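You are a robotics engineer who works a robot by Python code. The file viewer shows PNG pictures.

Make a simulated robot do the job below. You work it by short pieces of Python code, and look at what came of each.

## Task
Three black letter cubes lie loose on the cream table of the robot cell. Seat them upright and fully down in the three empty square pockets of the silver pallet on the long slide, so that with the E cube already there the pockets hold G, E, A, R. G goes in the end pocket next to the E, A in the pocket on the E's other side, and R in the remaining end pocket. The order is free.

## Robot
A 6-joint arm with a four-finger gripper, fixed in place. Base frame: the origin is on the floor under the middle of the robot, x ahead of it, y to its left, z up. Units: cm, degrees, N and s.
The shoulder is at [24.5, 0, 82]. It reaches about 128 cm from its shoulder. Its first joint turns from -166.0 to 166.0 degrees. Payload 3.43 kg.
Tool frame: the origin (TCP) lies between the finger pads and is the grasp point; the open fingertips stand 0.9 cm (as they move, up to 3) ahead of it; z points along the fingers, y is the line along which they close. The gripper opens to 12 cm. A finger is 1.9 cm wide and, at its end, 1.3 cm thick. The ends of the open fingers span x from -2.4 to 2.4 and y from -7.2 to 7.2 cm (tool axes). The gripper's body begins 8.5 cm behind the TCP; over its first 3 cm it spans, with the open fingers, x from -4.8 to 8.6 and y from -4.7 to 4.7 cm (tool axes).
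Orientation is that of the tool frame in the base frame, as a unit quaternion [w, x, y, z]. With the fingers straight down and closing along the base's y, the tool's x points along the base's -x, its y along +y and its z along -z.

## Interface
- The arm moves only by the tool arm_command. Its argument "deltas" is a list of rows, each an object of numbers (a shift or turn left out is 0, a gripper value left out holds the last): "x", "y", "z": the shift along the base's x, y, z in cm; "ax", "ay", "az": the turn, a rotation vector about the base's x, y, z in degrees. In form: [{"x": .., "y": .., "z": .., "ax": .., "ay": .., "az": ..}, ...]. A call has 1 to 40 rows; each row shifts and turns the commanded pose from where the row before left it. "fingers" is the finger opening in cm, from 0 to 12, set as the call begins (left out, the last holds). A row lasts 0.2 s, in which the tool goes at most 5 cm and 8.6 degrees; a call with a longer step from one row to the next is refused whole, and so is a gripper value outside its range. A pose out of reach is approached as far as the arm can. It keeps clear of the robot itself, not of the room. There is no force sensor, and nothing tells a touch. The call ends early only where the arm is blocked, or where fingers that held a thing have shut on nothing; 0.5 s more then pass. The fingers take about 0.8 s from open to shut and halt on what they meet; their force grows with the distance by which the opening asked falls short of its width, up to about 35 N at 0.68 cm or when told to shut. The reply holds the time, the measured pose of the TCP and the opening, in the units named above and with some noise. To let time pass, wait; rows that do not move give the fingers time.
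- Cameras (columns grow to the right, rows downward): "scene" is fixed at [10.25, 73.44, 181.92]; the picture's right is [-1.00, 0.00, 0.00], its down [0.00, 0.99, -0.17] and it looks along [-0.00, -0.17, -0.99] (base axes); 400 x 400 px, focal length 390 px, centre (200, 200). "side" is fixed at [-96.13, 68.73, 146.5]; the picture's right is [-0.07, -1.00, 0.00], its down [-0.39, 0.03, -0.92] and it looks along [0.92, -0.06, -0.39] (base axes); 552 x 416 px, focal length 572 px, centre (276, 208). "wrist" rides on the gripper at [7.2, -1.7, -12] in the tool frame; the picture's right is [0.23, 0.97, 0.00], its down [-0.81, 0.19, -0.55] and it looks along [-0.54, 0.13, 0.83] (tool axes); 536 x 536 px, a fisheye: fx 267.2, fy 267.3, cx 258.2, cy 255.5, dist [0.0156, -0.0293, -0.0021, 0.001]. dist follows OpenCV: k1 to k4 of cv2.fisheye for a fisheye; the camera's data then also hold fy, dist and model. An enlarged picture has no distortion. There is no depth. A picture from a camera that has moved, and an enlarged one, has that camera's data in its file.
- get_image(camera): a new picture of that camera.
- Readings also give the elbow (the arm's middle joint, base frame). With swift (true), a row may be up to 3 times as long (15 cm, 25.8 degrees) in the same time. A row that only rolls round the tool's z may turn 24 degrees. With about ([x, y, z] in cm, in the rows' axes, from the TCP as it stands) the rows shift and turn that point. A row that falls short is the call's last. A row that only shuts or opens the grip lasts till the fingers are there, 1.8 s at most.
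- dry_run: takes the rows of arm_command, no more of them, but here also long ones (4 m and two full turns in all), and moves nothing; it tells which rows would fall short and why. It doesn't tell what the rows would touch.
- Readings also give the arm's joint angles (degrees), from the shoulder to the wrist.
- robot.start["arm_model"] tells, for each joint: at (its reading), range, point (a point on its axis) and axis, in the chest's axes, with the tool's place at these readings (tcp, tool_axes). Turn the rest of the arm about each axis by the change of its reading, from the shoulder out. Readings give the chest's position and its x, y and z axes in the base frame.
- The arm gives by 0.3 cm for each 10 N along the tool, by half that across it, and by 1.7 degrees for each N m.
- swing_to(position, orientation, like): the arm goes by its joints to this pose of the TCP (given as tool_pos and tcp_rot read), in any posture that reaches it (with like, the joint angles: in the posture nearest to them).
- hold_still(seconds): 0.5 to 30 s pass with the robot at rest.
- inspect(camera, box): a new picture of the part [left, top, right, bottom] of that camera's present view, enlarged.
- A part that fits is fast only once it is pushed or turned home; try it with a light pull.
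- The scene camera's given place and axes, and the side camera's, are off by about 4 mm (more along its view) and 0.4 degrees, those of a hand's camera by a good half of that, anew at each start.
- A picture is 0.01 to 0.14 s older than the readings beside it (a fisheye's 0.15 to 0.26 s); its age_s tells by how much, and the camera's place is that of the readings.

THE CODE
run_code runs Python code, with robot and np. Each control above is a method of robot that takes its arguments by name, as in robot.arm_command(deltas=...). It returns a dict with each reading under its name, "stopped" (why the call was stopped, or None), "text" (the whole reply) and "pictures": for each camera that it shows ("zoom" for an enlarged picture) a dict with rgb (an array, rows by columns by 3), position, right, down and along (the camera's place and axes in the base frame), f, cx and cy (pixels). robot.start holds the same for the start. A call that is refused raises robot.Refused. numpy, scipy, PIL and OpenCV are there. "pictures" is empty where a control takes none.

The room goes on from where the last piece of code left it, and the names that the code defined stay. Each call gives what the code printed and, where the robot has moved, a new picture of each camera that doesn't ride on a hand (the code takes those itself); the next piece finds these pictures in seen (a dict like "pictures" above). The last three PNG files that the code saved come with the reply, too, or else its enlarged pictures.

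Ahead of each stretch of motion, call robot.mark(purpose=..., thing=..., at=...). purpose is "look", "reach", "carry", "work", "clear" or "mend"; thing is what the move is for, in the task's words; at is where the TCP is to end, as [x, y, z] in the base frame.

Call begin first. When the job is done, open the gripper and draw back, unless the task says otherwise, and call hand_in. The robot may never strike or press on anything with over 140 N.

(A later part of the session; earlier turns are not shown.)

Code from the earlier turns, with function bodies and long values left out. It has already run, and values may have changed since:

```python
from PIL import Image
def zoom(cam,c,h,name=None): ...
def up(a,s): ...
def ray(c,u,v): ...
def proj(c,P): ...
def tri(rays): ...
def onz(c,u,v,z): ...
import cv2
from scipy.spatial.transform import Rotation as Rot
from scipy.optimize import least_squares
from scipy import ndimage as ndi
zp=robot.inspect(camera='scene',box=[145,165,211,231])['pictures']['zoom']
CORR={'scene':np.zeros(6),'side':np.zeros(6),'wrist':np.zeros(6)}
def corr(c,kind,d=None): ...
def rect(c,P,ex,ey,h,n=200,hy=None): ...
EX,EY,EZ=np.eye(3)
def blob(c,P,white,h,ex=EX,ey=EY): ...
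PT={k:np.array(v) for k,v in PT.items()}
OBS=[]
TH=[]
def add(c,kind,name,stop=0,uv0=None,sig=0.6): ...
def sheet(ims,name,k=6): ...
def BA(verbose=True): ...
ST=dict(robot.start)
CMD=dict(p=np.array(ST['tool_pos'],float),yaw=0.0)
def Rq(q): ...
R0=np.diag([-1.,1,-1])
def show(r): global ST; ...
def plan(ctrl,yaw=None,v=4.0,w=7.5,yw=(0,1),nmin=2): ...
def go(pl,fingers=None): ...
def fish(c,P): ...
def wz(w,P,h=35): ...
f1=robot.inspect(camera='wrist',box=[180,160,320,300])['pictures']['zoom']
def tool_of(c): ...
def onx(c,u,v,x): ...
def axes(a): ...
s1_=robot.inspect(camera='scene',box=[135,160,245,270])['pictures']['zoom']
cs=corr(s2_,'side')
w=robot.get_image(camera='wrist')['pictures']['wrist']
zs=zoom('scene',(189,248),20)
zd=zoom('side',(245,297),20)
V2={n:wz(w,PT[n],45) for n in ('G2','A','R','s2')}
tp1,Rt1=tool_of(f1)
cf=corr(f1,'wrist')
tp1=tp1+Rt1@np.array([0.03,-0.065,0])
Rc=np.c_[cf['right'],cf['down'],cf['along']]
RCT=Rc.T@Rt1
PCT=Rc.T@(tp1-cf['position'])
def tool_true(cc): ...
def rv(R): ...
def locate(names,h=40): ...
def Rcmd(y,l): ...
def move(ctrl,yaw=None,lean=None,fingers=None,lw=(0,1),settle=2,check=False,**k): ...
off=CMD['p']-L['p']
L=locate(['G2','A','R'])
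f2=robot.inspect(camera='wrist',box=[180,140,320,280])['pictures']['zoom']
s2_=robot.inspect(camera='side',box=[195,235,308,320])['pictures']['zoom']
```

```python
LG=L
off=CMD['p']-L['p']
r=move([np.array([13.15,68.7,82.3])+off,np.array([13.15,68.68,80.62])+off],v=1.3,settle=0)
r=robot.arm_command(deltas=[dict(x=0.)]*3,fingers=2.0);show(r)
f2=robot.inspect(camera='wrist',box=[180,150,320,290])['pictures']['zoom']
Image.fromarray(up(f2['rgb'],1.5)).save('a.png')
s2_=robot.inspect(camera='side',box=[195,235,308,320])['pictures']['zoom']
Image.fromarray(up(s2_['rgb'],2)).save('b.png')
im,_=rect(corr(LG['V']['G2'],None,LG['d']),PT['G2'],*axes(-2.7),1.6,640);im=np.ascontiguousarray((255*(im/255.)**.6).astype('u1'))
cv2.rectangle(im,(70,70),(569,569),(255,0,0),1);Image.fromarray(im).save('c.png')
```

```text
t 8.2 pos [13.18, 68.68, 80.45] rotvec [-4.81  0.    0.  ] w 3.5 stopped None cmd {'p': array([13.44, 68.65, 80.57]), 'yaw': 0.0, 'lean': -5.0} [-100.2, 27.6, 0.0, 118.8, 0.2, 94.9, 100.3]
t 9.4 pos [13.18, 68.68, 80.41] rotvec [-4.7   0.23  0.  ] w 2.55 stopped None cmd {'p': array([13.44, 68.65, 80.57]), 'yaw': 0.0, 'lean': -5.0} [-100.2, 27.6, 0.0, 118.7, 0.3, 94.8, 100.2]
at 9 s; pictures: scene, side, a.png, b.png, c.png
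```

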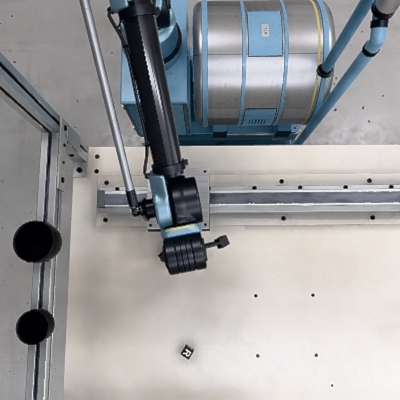

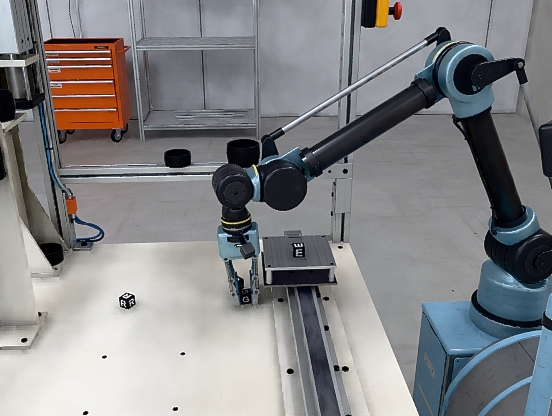

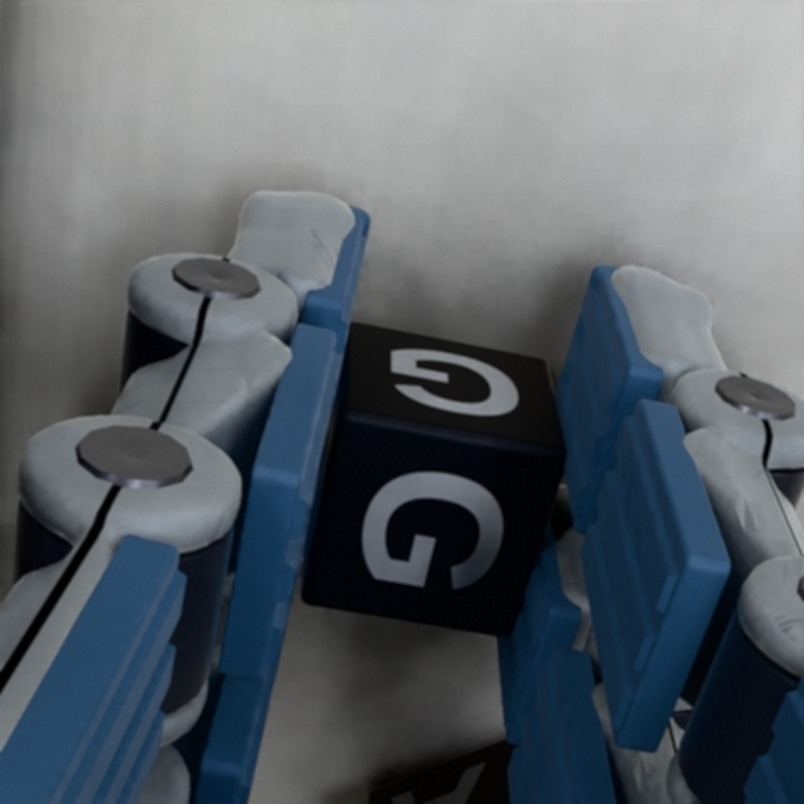

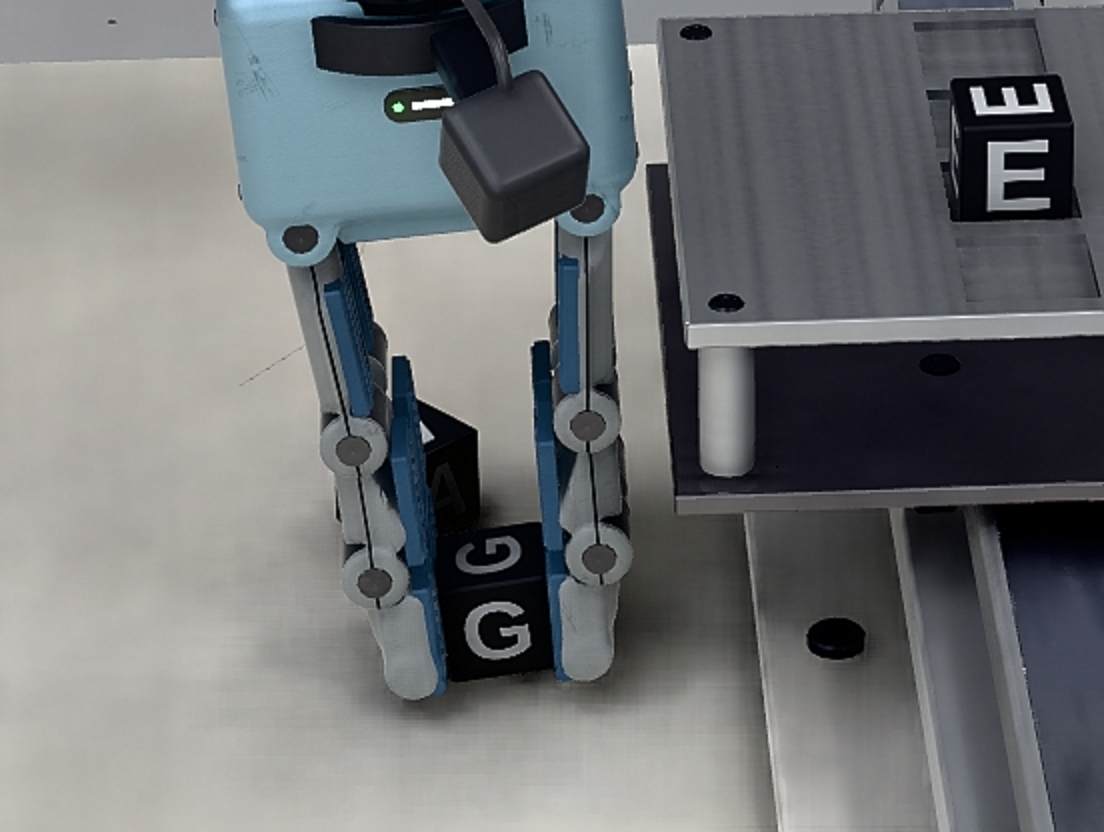

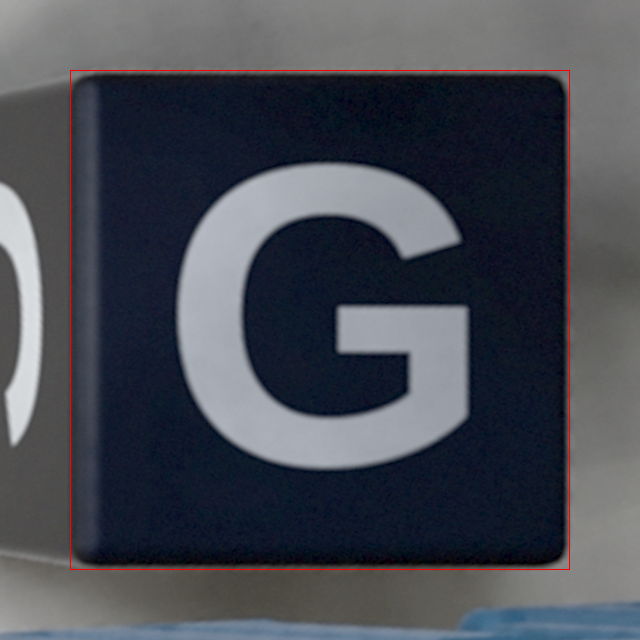

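```python
TPL={}
def make_tpl(name,cc,ctr,yaw):
    im,Q=rect(cc,ctr,*axes(yaw),1.1,440);g=ndi.gaussian_filter(im.mean(2).astype(float),1.5)
    th=(np.percentile(g,20)+np.percentile(g,90))/2
    Lb,n=ndi.label(g>th);m=Lb==(np.argmax(np.bincount(Lb.ravel())[1:])+1)
    cs,_=cv2.findContours(m.astype('u1'),cv2.RETR_LIST,cv2.CHAIN_APPROX_NONE)
    p=np.vstack([c[::8,0] for c in cs if len(c)>30]);gs=ndi.gaussian_filter(m.astype(float),4);gy,gx=np.gradient(gs)
    N=-np.c_[gx[p[:,1],p[:,0]],-gy[p[:,1],p[:,0]]];N/=np.linalg.norm(N,axis=1)[:,None]
    xy=np.c_[(p[:,0]+.5)*.005-1.1,1.1-(p[:,1]+.5)*.005]+N*.0025
    TPL[name]=(xy,N)
make_tpl('G',corr(LG['V']['G2'],None,LG['d']),PT['G2']+[.025,0,0],-2.7)
FACE={'top':(EZ,EX,EY),'-x':(-EX,-EY,EZ),'+x':(EX,EY,EZ),'+y':(EY,-EX,EZ),'-y':(-EY,EX,EZ)}
def fit_cube(name,views,p,R,verbose=True):
    xy,N=TPL[name];p=np.array(p,float)
    for rng in (.25,.2,.15,.1,.08,.06,.06):
        D=[]
        for cc,faces in views:
            g=ndi.gaussian_filter(cc['rgb'].mean(2).astype(float),.8)
            for f in faces:
                n,a,b=FACE[f];X=n*1.25+xy[:,:1]*a+xy[:,1:]*b;Nn=N[:,:1]*a+N[:,1:]*b;T=np.cross(n,Nn)
                s=np.linspace(-rng,rng,61);S=X[:,None]+s[None,:,None]*Nn[:,None]
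                uv=proj(cc,S.reshape(-1,3)@R.T+p).reshape(len(X),61,2)
                I=ndi.map_coordinates(g,[uv[...,1]-.5,uv[...,0]-.5],order=1,mode='nearest')
                dI=np.clip(-np.gradient(ndi.gaussian_filter1d(I,1.5,axis=1),axis=1),0,None);mx=dI.max(1);k=dI.argmax(1)
                Wt=np.clip(dI-.5*mx[:,None],0,None)*(np.abs(np.arange(61)[None]-k[:,None])*rng/30<.05)+1e-9;so=(Wt*s).sum(1)/Wt.sum(1)
                ok=(mx>.4*np.median(mx))&(k>1)&(k<59)
                q=proj(cc,(X+so[:,None]*Nn)@R.T+p);t=proj(cc,(X+so[:,None]*Nn+.01*T)@R.T+p)-q;t/=np.linalg.norm(t,axis=1)[:,None]
                nn=np.c_[-t[:,1],t[:,0]];D.append((cc,X[ok],q[ok],nn[ok]))
        def res(x):
            R2=Rot.from_rotvec(x[3:6]).as_matrix()@R
            return np.concatenate([((proj(cc,X@R2.T+p+x[:3])-q)*nn).sum(1)+x[6+i] for i,(cc,X,q,nn) in enumerate(D)]+[x[:3]/rng,x[3:6]*15/rng,x[6:]])
        s_=least_squares(res,np.zeros(6+len(D)),loss='cauchy',f_scale=1.0 if rng<.11 else 4)
        p=p+s_.x[:3];R=Rot.from_rotvec(s_.x[3:6]).as_matrix()@R
    if verbose: print(name,'centre',p,'rot',np.degrees(Rot.from_matrix(R).as_rotvec()),'med res',np.median(np.abs(s_.fun)).round(2),[len(d[1]) for d in D],len(xy))
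    return p,R
def draw(cc,cubes=(),pockets=(),s=2,gam=.65):
    im=np.ascontiguousarray((255*(up(cc['rgb'],s)/255.)**gam).astype('u1'))
    def ln(a,b,col):
        u=proj(cc,np.array([a,b]))*s-.5;cv2.line(im,tuple(int(round(v*16)) for v in u[0]),tuple(int(round(v*16)) for v in u[1]),col,1,cv2.LINE_AA,4)
    for p,R in cubes:
        V=np.array([[i,j,k] for i in(-1,1) for j in(-1,1) for k in(-1,1)])*1.25
        for i in range(8):
            for j in range(i):
                if np.abs(V[i]-V[j]).sum()==2.5: ln(V[i]@R.T+p,V[j]@R.T+p,(255,60,60))
    for c in pockets:
        q=[c+1.44*np.array([a,b,0]) for a,b in((-1,-1),(1,-1),(1,1),(-1,1))]
        for i in range(4):
            a,b=q[i],q[(i+1)%4];ln(a,a+(b-a)*.25,(0,255,0));ln(b,b+(a-b)*.25,(0,255,0))
    return im
pc=np.mean([PT['s%d'%i] for i in range(4)],0);ux=PT['s0']+PT['s3']-PT['s1']-PT['s2'];ux/=np.linalg.norm(ux)
POCK={n:pc+ux*d for n,d in zip('GEAR',(-5.4,-1.8,1.8,5.4))};print(POCK,ux*57.3)
cc=corr(f2,'wrist');tp,Rt=tool_true(cc)
p,R=fit_cube('G',[(cc,['top','-x'])],tp+Rt@[-.25,0,2.45],Rt@R0.T)
print('in hand',Rt.T@(p-tp),np.degrees(Rot.from_matrix(R@(Rt@R0.T).T).as_rotvec()))
Image.fromarray(draw(cc,[(p,R)],s=1.5)).save('a.png')
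Image.fromarray(draw(corr(zp,'scene'),[],POCK.values(),s=3,gam=1.3)).save('b.png')
off=CMD['p']-np.array(ST['tool_pos'])
ctrl=[np.array(c)+[.3,0,0] for c in [(13.15,69.8,92),(13.1,70.5,98),(10,59,99),(9.72,56.68,97),(9.72,56.68,94.0)]]
move(ctrl,lean=0,lw=(.3,.85),v=3.5,check=True)
```

```text
{'G': array([ 9.96, 56.68, 88.2 ]), 'E': array([13.56, 56.68, 88.2 ]), 'A': array([17.16, 56.69, 88.2 ]), 'R': array([20.76, 56.69, 88.2 ])} [57.3   0.08 -0.  ]
G centre [13.45 68.27 78.07] rot [-6.25 -0.16  0.36] med res 0.15 [191, 202] 202
in hand [-0.37  0.03  2.63] [-1.31 -0.22  0.63]
[[13.44 68.65 80.57  0.   -5.  ]
 [13.44 68.71 81.18  0.   -5.  ]
 [13.44 68.89 82.99  0.   -5.  ]
 [13.41 69.09 85.99  0.   -5.  ]
 [13.29 69.   89.32  0.   -4.81]
 [12.98 68.2  92.54  0.   -4.04]
 [12.41 66.31 95.21  0.   -2.9 ]
 [11.63 63.5  96.78  0.   -1.68]
 [10.82 60.29 97.15  0.   -0.64]
 [10.19 57.58 96.16  0.   -0.05]
 [10.03 56.72 94.61  0.    0.  ]
 [10.02 56.68 94.    0.    0.  ]]
every row is in reach
at 9 s; pictures: scene, side, a.png, b.png
```

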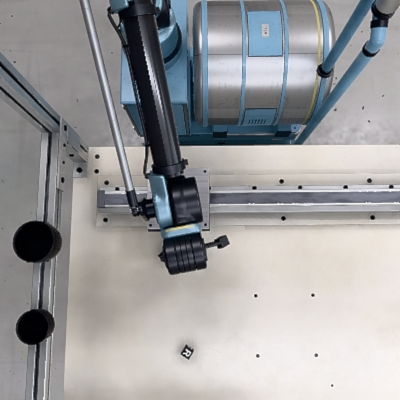

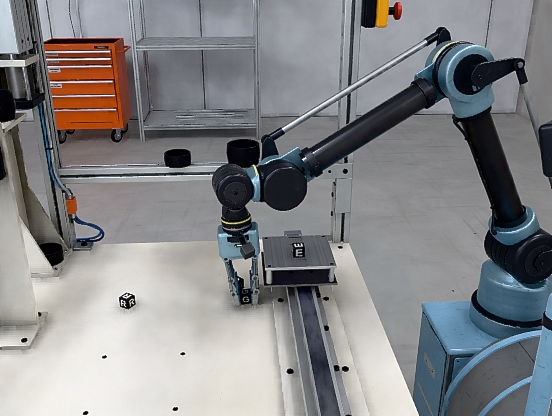

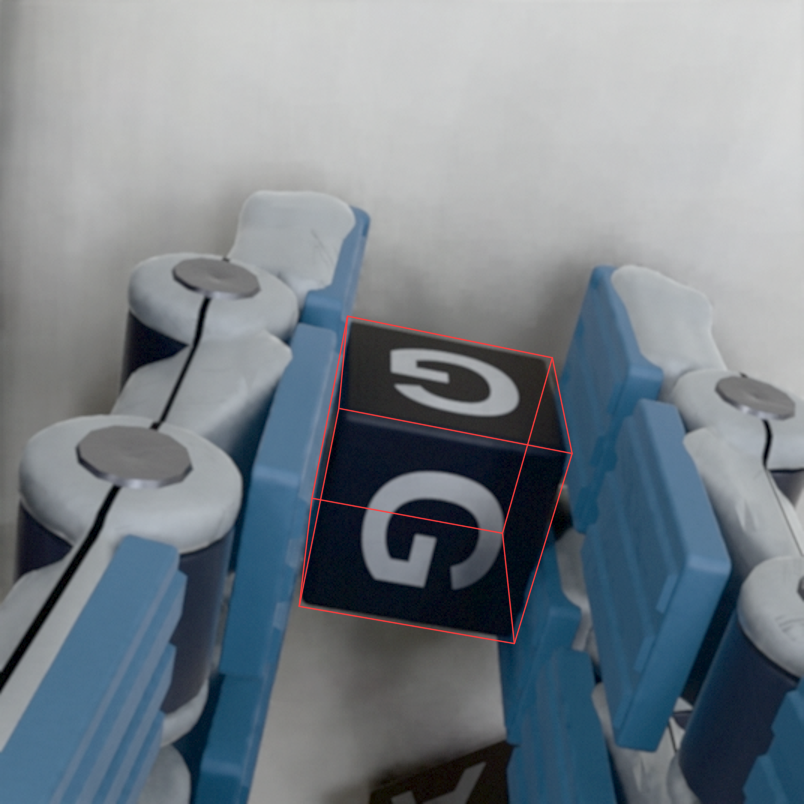

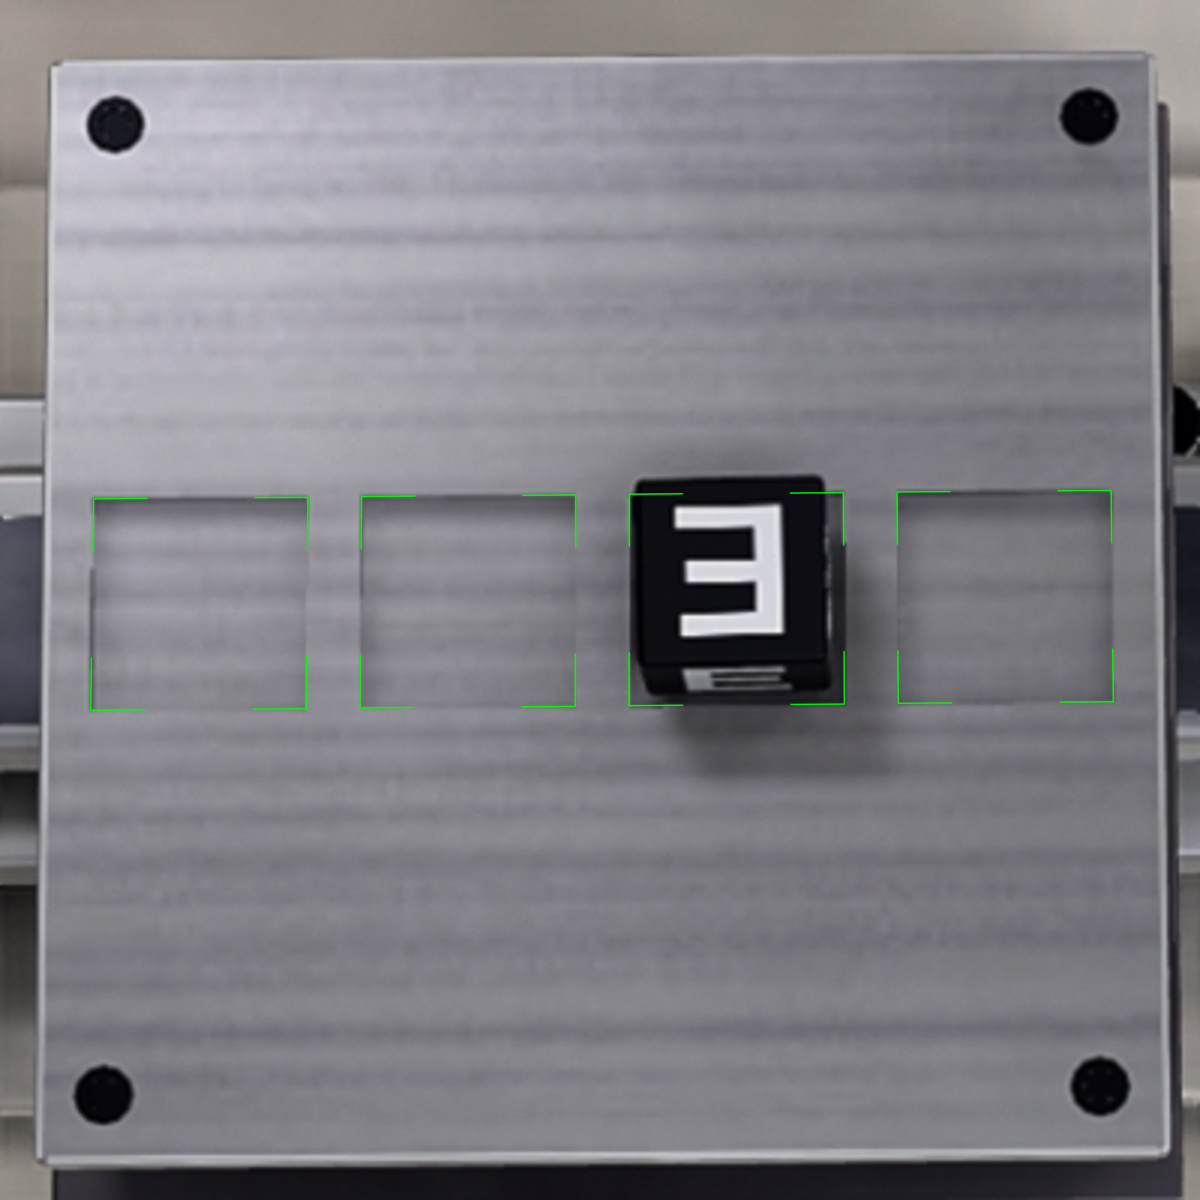

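```python
robot.mark(purpose='carry',thing='G cube',at=[9.6,56.66,91.8])
ctrl=[np.array(c)+[.3,0,0] for c in [(13.15,69.8,92),(13.1,71,98),(9.8,59,99),(9.58,56.66,97),(9.58,56.66,94.0)]]
r=move(ctrl,lean=0,lw=(.3,.85),v=3.2)
L=locate(['s1','s2','s0','s3','E'])
f2=robot.inspect(camera='wrist',box=[180,160,320,300])['pictures']['zoom']
sd=zoom('side',(301,246),25)
cc=corr(f2,None,L['d']);tp,Rt=tool_true(cc)
p,R=fit_cube('G',[(cc,['top','-x'])],tp+Rt@[-.37,0,2.63],Rt@R0.T)
p,R=fit_cube('G',[(cc,['top','-x']),(corr(sd,'side'),['top','-x'])],p,R)
print('in hand',Rt.T@(p-tp),'to pocket',POCK['G']-p)
Image.fromarray(draw(cc,[(p,R)],POCK.values(),s=1.5)).save('a.png')
Image.fromarray(draw(corr(sd,'side'),[(p,R)],POCK.values(),s=2)).save('b.png')
Image.fromarray(up(L['w']['rgb'],1.5)).save('c.png')
```

```text
t 12.3 pos [9.58, 56.74, 94.15] rotvec [0.   0.23 0.  ] w 2.55 stopped None cmd {'p': array([ 9.88, 56.66, 94.  ]), 'yaw': 0.0, 'lean': 0.0} [-106.1, 7.8, 0.0, 106.9, -0.6, 90.1, 106.1]
skip s0 0
skip s3 0.005491
tool [ 9.54 56.62 94.18] [-0.03  0.06 -0.14] d [ 0.09 -0.06  0.    0.03  0.02 -0.06] res [-0.32  0.25  0.04  0.12  0.36 -0.44]
G centre [ 9.91 56.65 91.56] rot [-1.33 -0.21  0.43] med res 0.15 [202, 202] 202
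G centre [ 9.89 56.65 91.6 ] rot [-1.61 -0.21  0.09] med res 0.28 [202, 202, 202, 202] 202
in hand [-0.36  0.03  2.58] to pocket [ 0.07  0.03 -3.4 ]
at 12 s; pictures: scene, side, a.png, b.png, c.png
```

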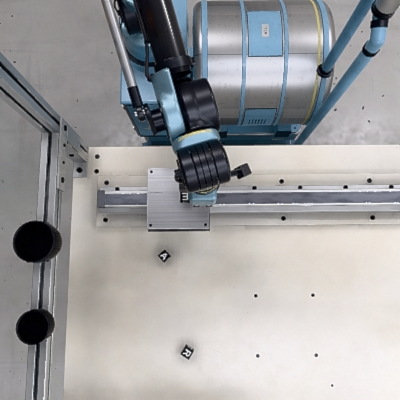

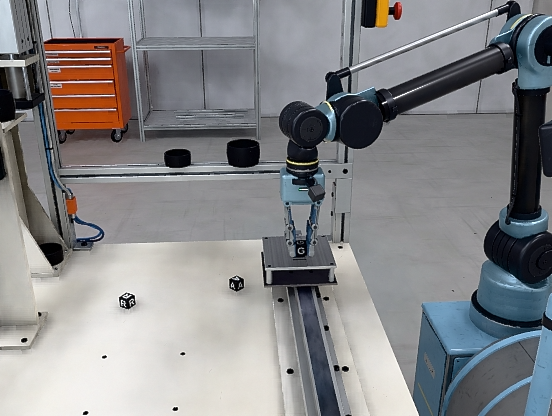

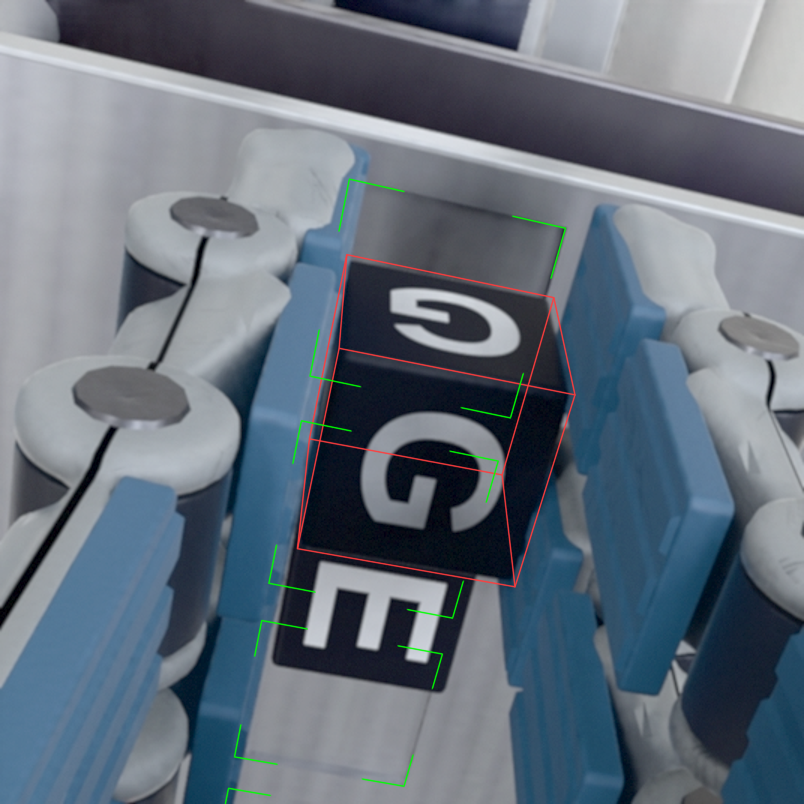

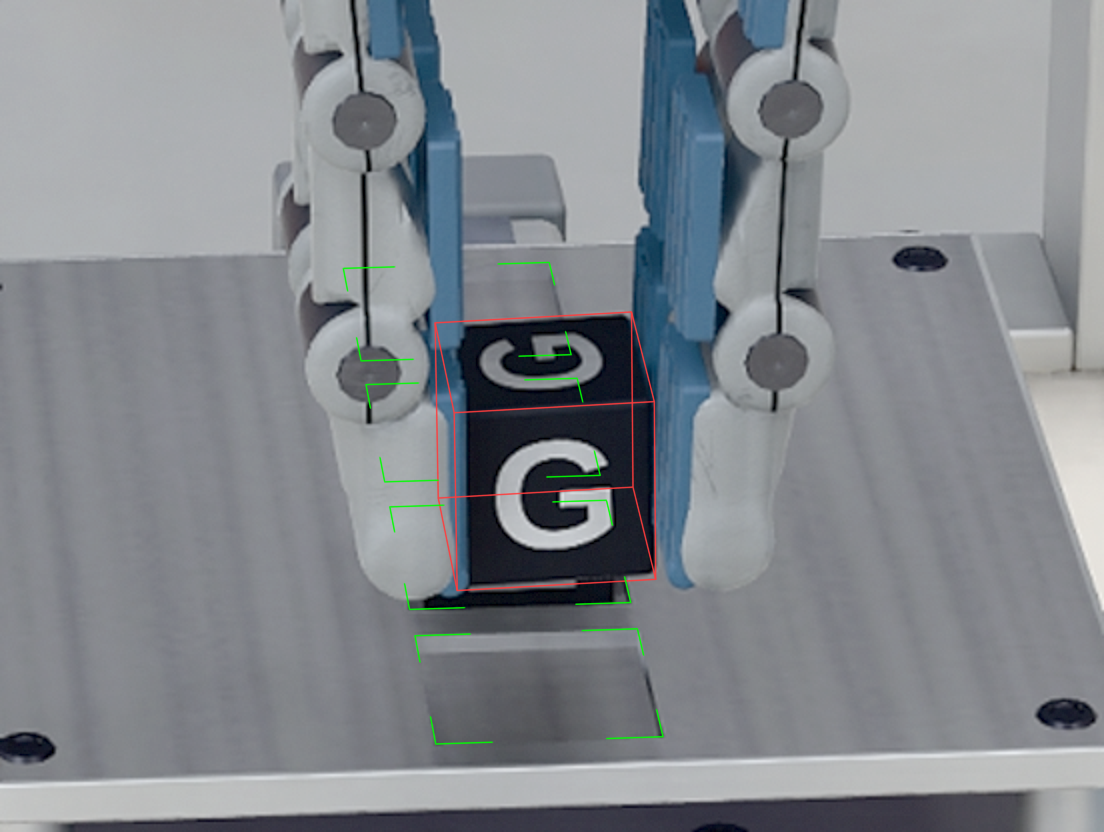

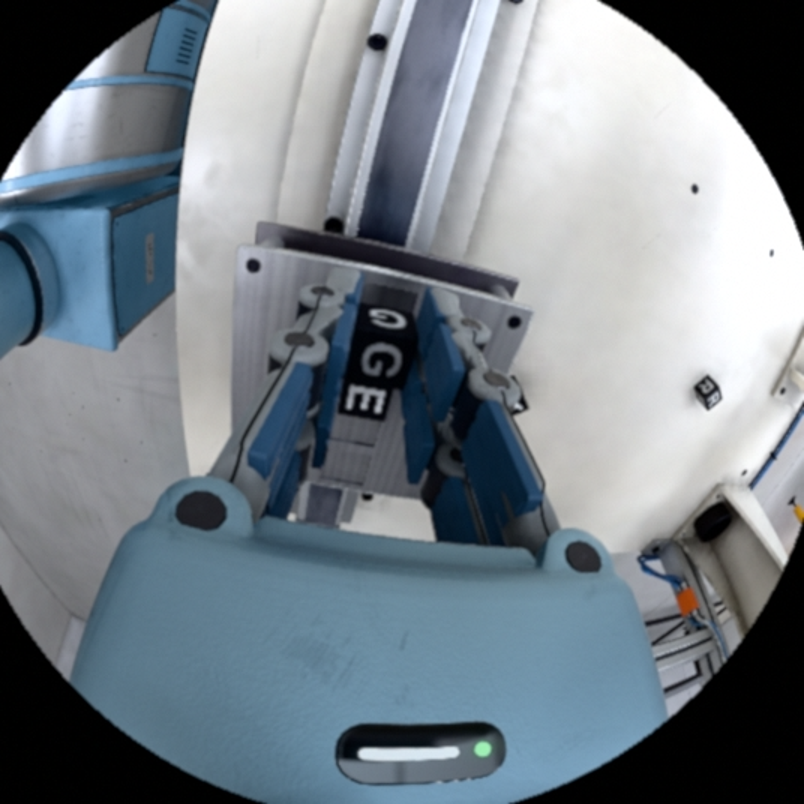

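```python
def check_held(name,names,sdc,ih):
    L=locate(names)
    f2=robot.inspect(camera='wrist',box=[180,160,320,300])['pictures']['zoom']
    sd=zoom('side',sdc,25)
    cc=corr(f2,None,L['d']);tp,Rt=tool_true(cc)
    p,R=fit_cube(name,[(cc,['top','-x'])],tp+Rt@ih,Rt@R0.T)
    print('in hand',Rt.T@(p-tp),'to seat',POCK[name]+[0,0,.99]-p)
    Image.fromarray(draw(cc,[(p,R)],[POCK[name]],s=1.5)).save('a.png')
    Image.fromarray(draw(corr(sd,'side'),[],[POCK[name]],s=2)).save('b.png')
    return L,cc,corr(sd,'side'),p,R
r=move([CMD['p']+[.05,-.03,-2.38]],lean=1.3,lw=(0,.6),v=0.8)
L,cc,cs,p,R=check_held('G',['s1','s2','E'],(301,248),[-.36,.03,2.6])
p,R=fit_cube('G',[(cc,['top','-x']),(cs,['top','-x'])],p,R)
```

```text
t 13.6 pos [9.64, 56.7, 91.54] rotvec [1.03 0.23 0.  ] w 2.5 stopped None cmd {'p': array([ 9.93, 56.63, 91.62]), 'yaw': 0.0, 'lean': 1.3} [-106.2, 8.2, 0.0, 110.1, -0.8, 89.1, 106.2]
tool [ 9.53 56.56 91.79] [ 1.    0.08 -0.13] d [ 0.02 -0.07 -0.09  0.03  0.03 -0.06] res [-0.23  0.32  0.21 -0.03  0.04 -0.35]
G centre [ 9.91 56.63 89.17] rot [-0.16 -0.21  0.4 ] med res 0.14 [202, 202] 202
in hand [-0.38  0.03  2.62] to seat [0.05 0.05 0.02]
G centre [ 9.89 56.62 89.21] rot [-0.45 -0.25  0.16] med res 0.14 [202, 202, 202, 202] 202
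at 14 s; pictures: scene, side, a.png, b.png
```

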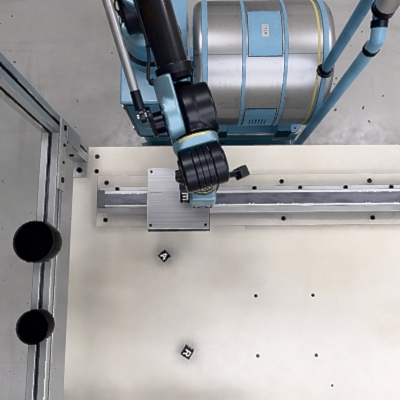

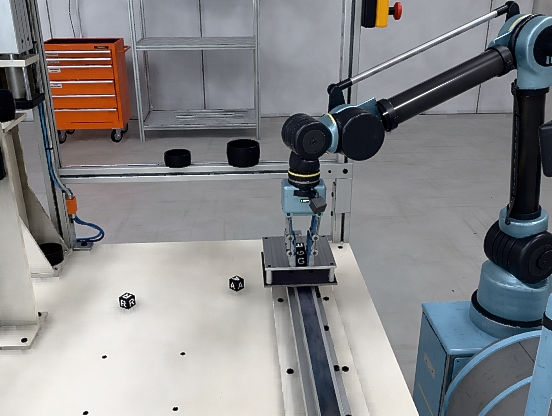

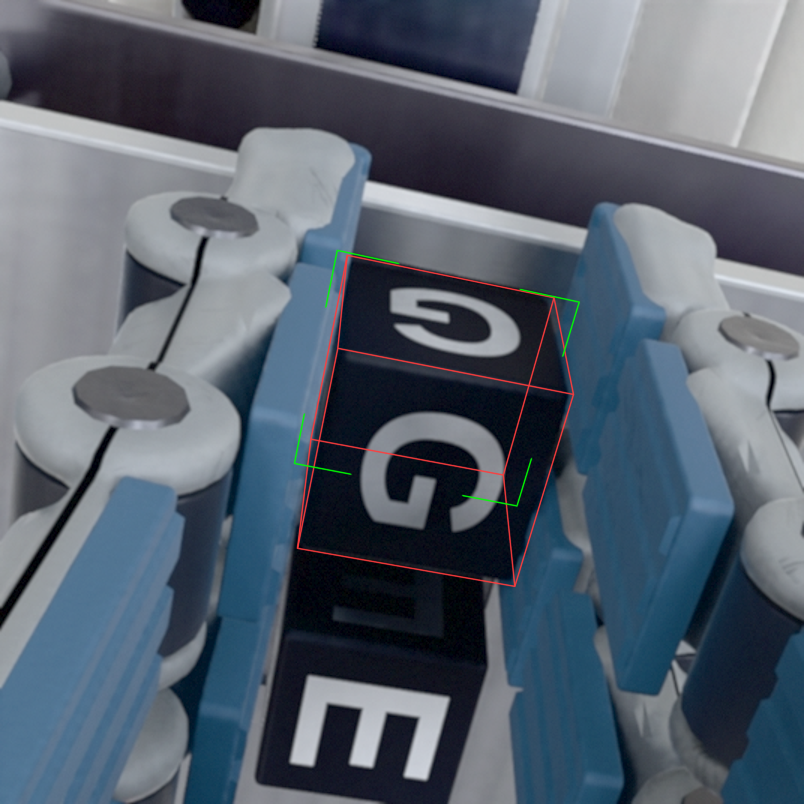

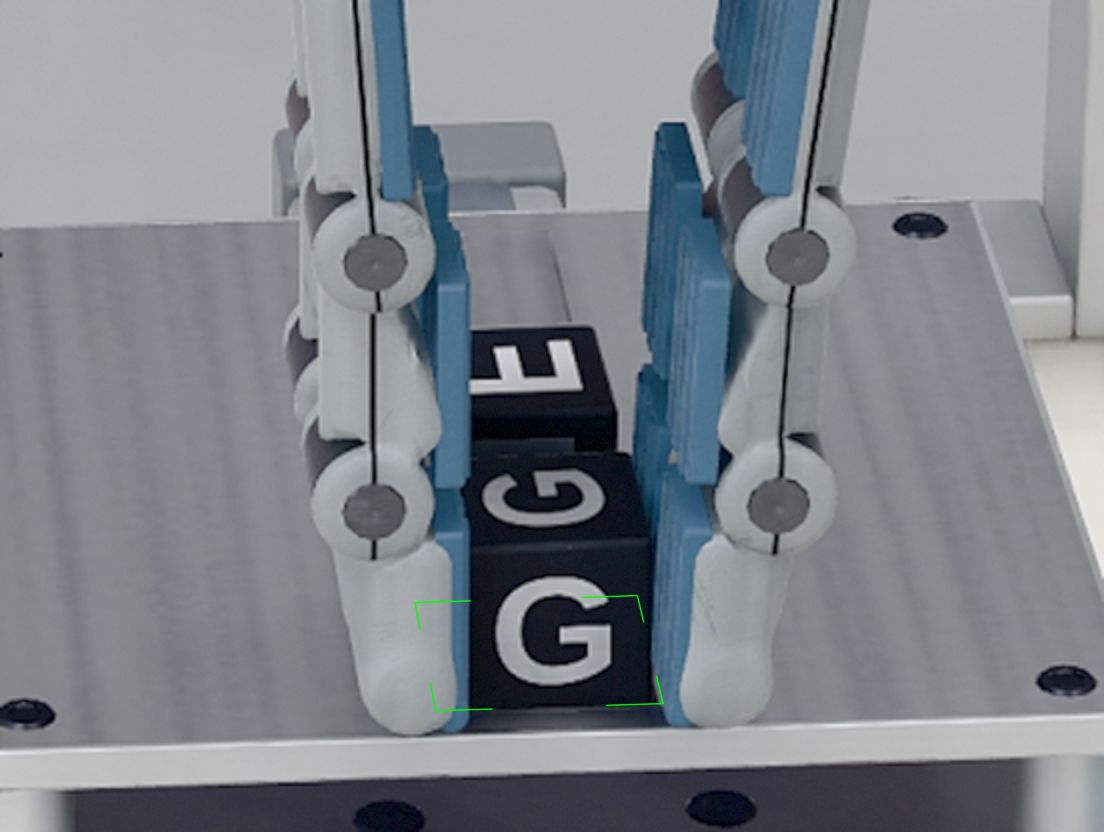

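```python
robot.mark(purpose='clear',thing='G cube',at=[9.55,56.6,94.9])
show(robot.arm_command(deltas=[dict(x=0.)],fingers=4.2))
assert ST['width']>3.6
r=move([CMD['p']+[0,0,3.2]],v=2.0,settle=0)
ex,ey=axes(138);CA=PT['A']+.025*ex+.06*ey
TA=CA+.3*axes(132.3)[0];print(CA,TA)
off=np.array([.3,0,-.1])
robot.mark(purpose='reach',thing='A cube',at=[float(TA[0]),float(TA[1]),80.6])
ctrl=[np.array(c)+off for c in [(10.5,58,97),(TA[0]-1,TA[1]-.5,97.5),(TA[0],TA[1]+.3,95),(TA[0],TA[1],92),(TA[0],TA[1],83.3)]]
move(ctrl,yaw=132.3,lean=0,lw=(0,.4),yw=(0,.9),w=8,check=True)
r=move(ctrl,yaw=132.3,lean=0,lw=(0,.4),yw=(0,.9),w=8)
w=robot.get_image(camera='wrist')['pictures']['wrist']
Image.fromarray(up(w['rgb'],2)).save('a.png')
s2_=robot.inspect(camera='side',box=[195,220,342,330])['pictures']['zoom']
Image.fromarray(up(s2_['rgb'],2)).save('c.png')
```

```text
t 14.2 pos [9.65, 56.69, 91.5] rotvec [1.6  0.34 0.  ] w 4.17 stopped None cmd {'p': array([ 9.93, 56.63, 91.62]), 'yaw': 0.0, 'lean': 1.3} [-106.3, 7.9, 0.0, 110.2, -0.9, 88.6, 106.3]
t 15.0 pos [9.61, 56.68, 94.82] rotvec [1.6  0.34 0.  ] w 4.17 stopped None cmd {'p': array([ 9.93, 56.63, 94.82]), 'yaw': 0.0, 'lean': 1.3} [-106.3, 6.8, 0.0, 106.0, -0.9, 88.6, 106.3]
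[19.44 70.41 79.18] [19.23 70.63 79.18]
[[  9.93  56.63  94.82   0.     1.3 ]
 [  9.98  56.72  94.93   1.32   1.25]
 [ 10.18  57.03  95.19   5.29   1.13]
 [ 10.56  57.61  95.49  11.91   0.95]
 [ 11.11  58.47  95.77  19.77   0.74]
 [ 11.83  59.59  96.02  27.63   0.52]
 [ 12.71  60.94  96.2   35.49   0.31]
 [ 13.61  62.32  96.28  43.35   0.14]
 [ 14.53  63.71  96.26  51.21   0.03]
 [ 15.45  65.08  96.13  59.08   0.  ]
 [ 16.36  66.44  95.86  66.94   0.  ]
 [ 17.27  67.74  95.38  74.8    0.  ]
 [ 18.11  68.93  94.59  82.66   0.  ]
 [ 18.79  69.84  93.39  90.52   0.  ]
 [ 19.2   70.35  91.88  98.38   0.  ]
 [ 19.4   70.56  90.25 106.24   0.  ]
 [ 19.49  70.63  88.59 114.1    0.  ]
 [ 19.52  70.64  86.97 121.92   0.  ]
 [ 19.53  70.64  85.61 128.01   0.  ]
 [ 19.53  70.63  84.56 131.45   0.  ]
 [ 19.53  70.63  83.8  132.3    0.  ]
 [ 19.53  70.63  83.35 132.3    0.  ]
 [ 19.53  70.63  83.2  132.3    0.  ]]
every row is in reach
t 19.9 pos [19.17, 70.7, 83.17] rotvec [  0.43   0.   132.2 ] w 4.17 stopped None cmd {'p': array([19.53, 70.63, 83.2 ]), 'yaw': 132.3, 'lean': 0.0} [-95.4, 25.2, 0.0, 115.9, -0.6, 90.0, -36.8]
at 20 s; pictures: scene, side, a.png, c.png
```

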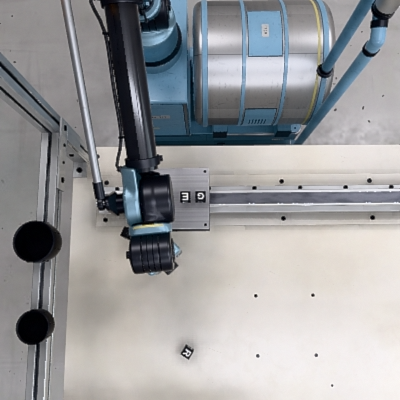

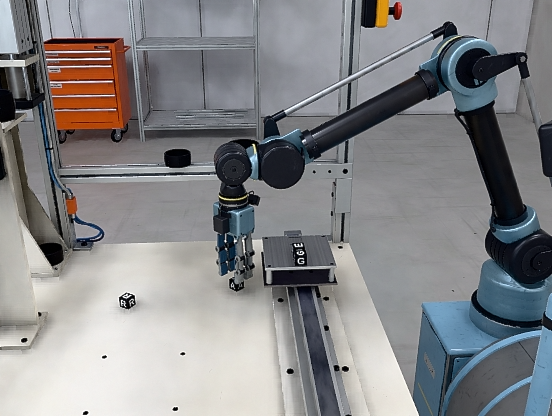

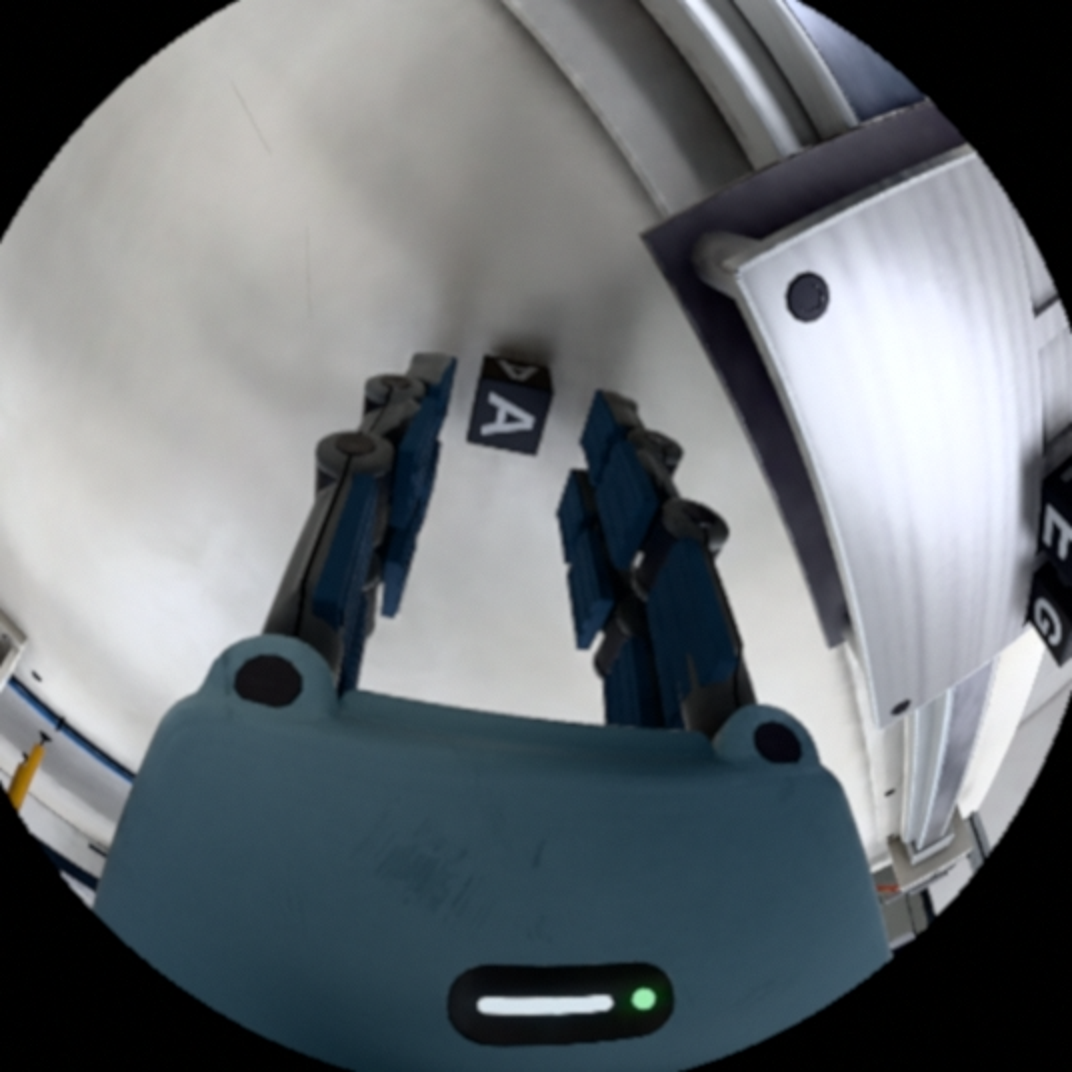

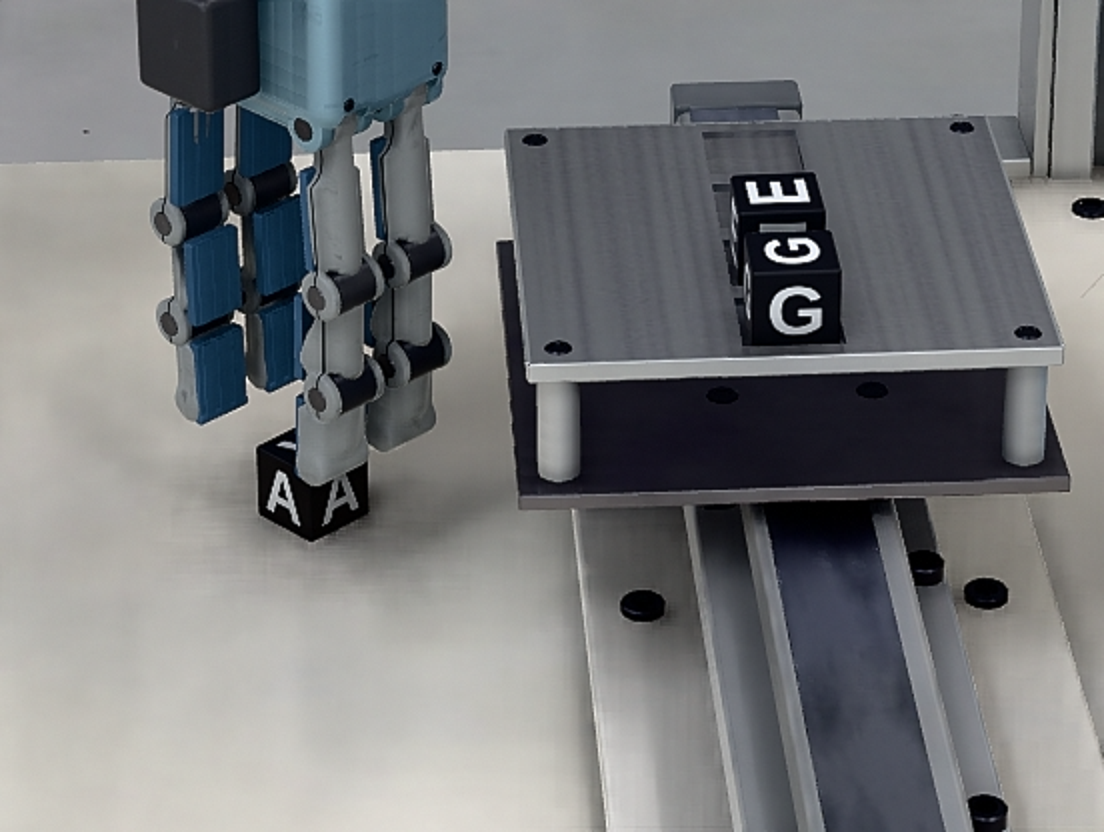

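```python
L=locate(['A','s3','s2']);LA=L
print(TA,L['R'].T@(CA-L['p']))
im,_=rect(corr(L['V']['A'],None,L['d']),CA,*axes(132.3),1.6,640);im=np.ascontiguousarray((255*(im/255.)**.6).astype('u1'))
cv2.rectangle(im,(70,70),(569,569),(255,0,0),1);Image.fromarray(im).save('c.png')
```

```text
tool [19.1  70.57 83.28] [  0.34  -0.25 132.05] d [ 0.2  -0.07 -0.11  0.02 -0.05 -0.07] res [-0.26  0.23  0.27  0.02  0.02 -0.2 ]
[19.23 70.63 79.18] [ 0.37 -0.13  4.1 ]
at 20 s; pictures: c.png
```

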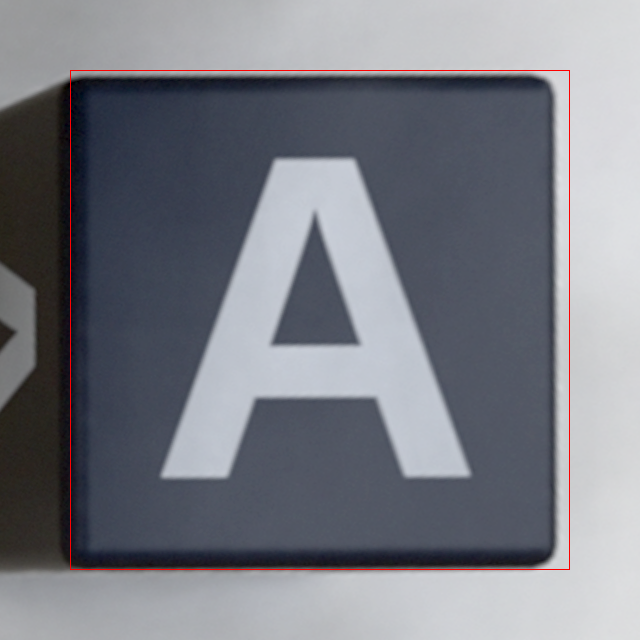

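```python
ex,ey=axes(132.3);CA=CA-.03*ex-.005*ey
make_tpl('A',corr(L['V']['A'],None,L['d']),CA,132.3)
TA=CA+.32*ex;off=CMD['p']-L['p']
r=move([np.array([TA[0],TA[1],80.6])+off],v=1.3,settle=0)
r=robot.arm_command(deltas=[dict(x=0.)]*2,fingers=2.0);show(r)
f2=robot.inspect(camera='wrist',box=[180,150,320,290])['pictures']['zoom']
cc=corr(f2,'wrist');tp,Rt=tool_true(cc)
p,R=fit_cube('A',[(cc,['top','-x'])],tp+Rt@[.32,0,2.62],Rt@R0.T)
IH=Rt.T@(p-tp);print('in hand',IH,np.degrees(Rot.from_matrix((Rt@R0.T).T@R).as_rotvec()))
Image.fromarray(draw(cc,[(p,R)],s=1.5)).save('a.png')
T=POCK['A']-R0@IH;print(T)
offP=np.array([.35,.05,0])
ctrl=[CMD['p']+[0,0,10],CMD['p']+[0,1.5,18],np.array([T[0]+.5,61,98.5])+offP,np.array([T[0],T[1],97.5])+offP,np.array([T[0],T[1],94.0])+offP]
move(ctrl,yaw=0,yw=(.1,.92),w=8,check=True)
```

```text
t 20.9 pos [19.47, 70.8, 80.36] rotvec [  0.43   0.   132.2 ] w 4.17 stopped None cmd {'p': array([19.68, 70.69, 80.52]), 'yaw': 132.3, 'lean': 0.0} [-95.2, 26.7, 0.0, 119.1, -0.6, 90.0, -37.0]
t 21.9 pos [19.4, 70.75, 80.43] rotvec [  0.43   0.   132.2 ] w 2.53 stopped None cmd {'p': array([19.68, 70.69, 80.52]), 'yaw': 132.3, 'lean': 0.0} [-95.2, 26.7, 0.0, 119.0, -0.5, 90.0, -37.0]
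A centre [19.5  70.49 77.77] rot [  0.28   0.44 131.79] med res 0.1 [183, 180] 183
in hand [0.34 0.01 2.74] [ 0.28  0.24 -0.17]
[17.5  56.68 90.94]
[[ 19.68  70.69  80.52 132.3    0.  ]
 [ 19.68  70.69  80.65 132.3    0.  ]
 [ 19.68  70.69  81.05 132.3    0.  ]
 [ 19.68  70.69  81.71 131.82   0.  ]
 [ 19.68  70.7   82.63 128.87   0.  ]
 [ 19.67  70.71  83.81 123.24   0.  ]
 [ 19.67  70.71  85.26 115.5    0.  ]
 [ 19.65  70.66  86.84 107.59   0.  ]
 [ 19.62  70.53  88.41  99.68   0.  ]
 [ 19.58  70.29  89.97  91.77   0.  ]
 [ 19.51  69.88  91.5   83.87   0.  ]
 [ 19.42  69.26  92.94  75.96   0.  ]
 [ 19.3   68.39  94.25  68.05   0.  ]
 [ 19.14  67.27  95.35  60.14   0.  ]
 [ 18.97  65.95  96.2   52.23   0.  ]
 [ 18.79  64.49  96.78  44.32   0.  ]
 [ 18.6   62.96  97.1   36.41   0.  ]
 [ 18.4   61.4   97.18  28.5    0.  ]
 [ 18.22  59.84  97.    20.59   0.  ]
 [ 18.05  58.48  96.55  12.69   0.  ]
 [ 17.94  57.5   95.89   5.8    0.  ]
 [ 17.87  56.97  95.15   1.56   0.  ]
 [ 17.85  56.77  94.52   0.01   0.  ]
 [ 17.85  56.73  94.13   0.     0.  ]
 [ 17.85  56.73  94.     0.     0.  ]]
every row is in reach
at 22 s; pictures: scene, side, a.png
```

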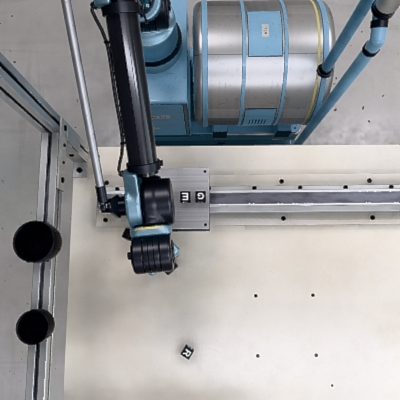

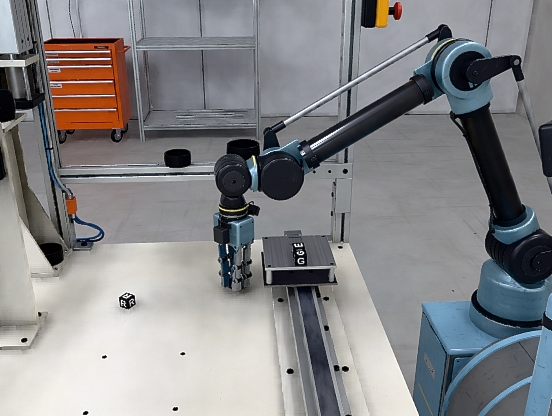

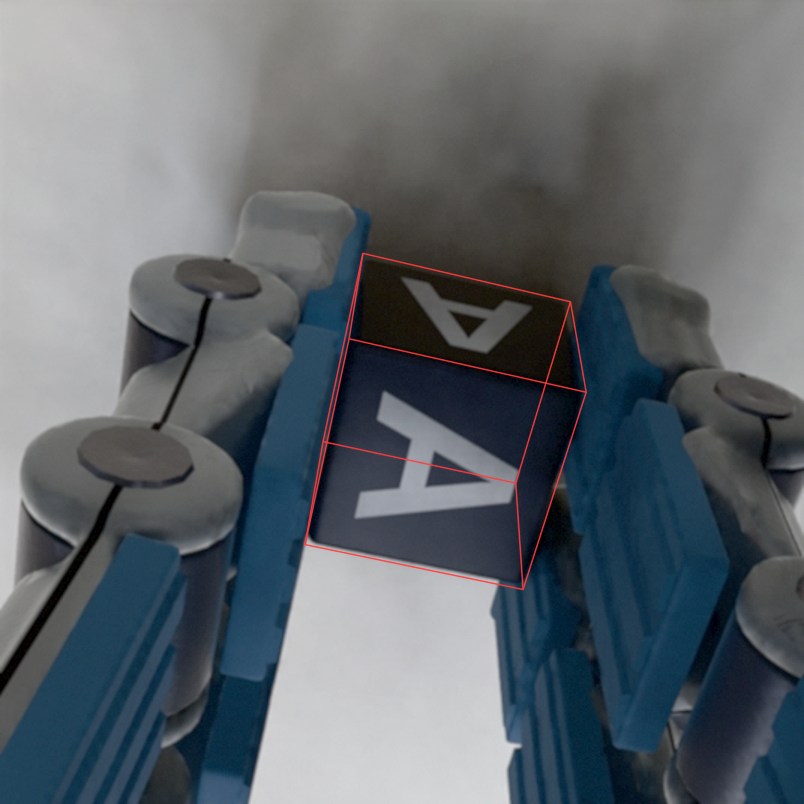

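```python
robot.mark(purpose='carry',thing='A cube',at=[float(T[0]),float(T[1]),91.9])
r=move(ctrl,yaw=0.2,yw=(.1,.92),w=8)
L,cc,cs,p,R=check_held('A',['s1','s2','s0','s3','E'],(297,243),IH)
p2,R2=fit_cube('A',[(cc,['top','-x']),(cs,['top','-x'])],p,R)
print(POCK['A']+[0,0,.99]-p2)
```

```text
t 27.2 pos [17.67, 56.81, 93.93] rotvec [0.11 0.23 0.11] w 2.53 stopped None cmd {'p': array([17.85, 56.73, 94.  ]), 'yaw': 0.19999999999998863, 'lean': 0.0} [-98.4, 5.9, 0.0, 107.2, -0.5, 90.0, 98.3]
skip s3 0
tool [17.53 56.63 94.05] [-0.06  0.14 -0.02] d [-0.06  0.11 -0.08 -0.02 -0.02 -0.06] res [-0.12 -0.33 -0.18  0.17  0.39  0.34 -0.04 -0.07]
A centre [17.19 56.63 91.33] rot [ 0.24  0.28 -0.2 ] med res 0.09 [183, 183] 183
in hand [0.34 0.01 2.73] to seat [-0.03  0.05 -2.13]
A centre [17.19 56.63 91.33] rot [ 0.21  0.24 -0.25] med res 0.1 [183, 183, 181, 183] 183
[-0.03  0.06 -2.14]
at 27 s; pictures: scene, side, a.png, b.png
```

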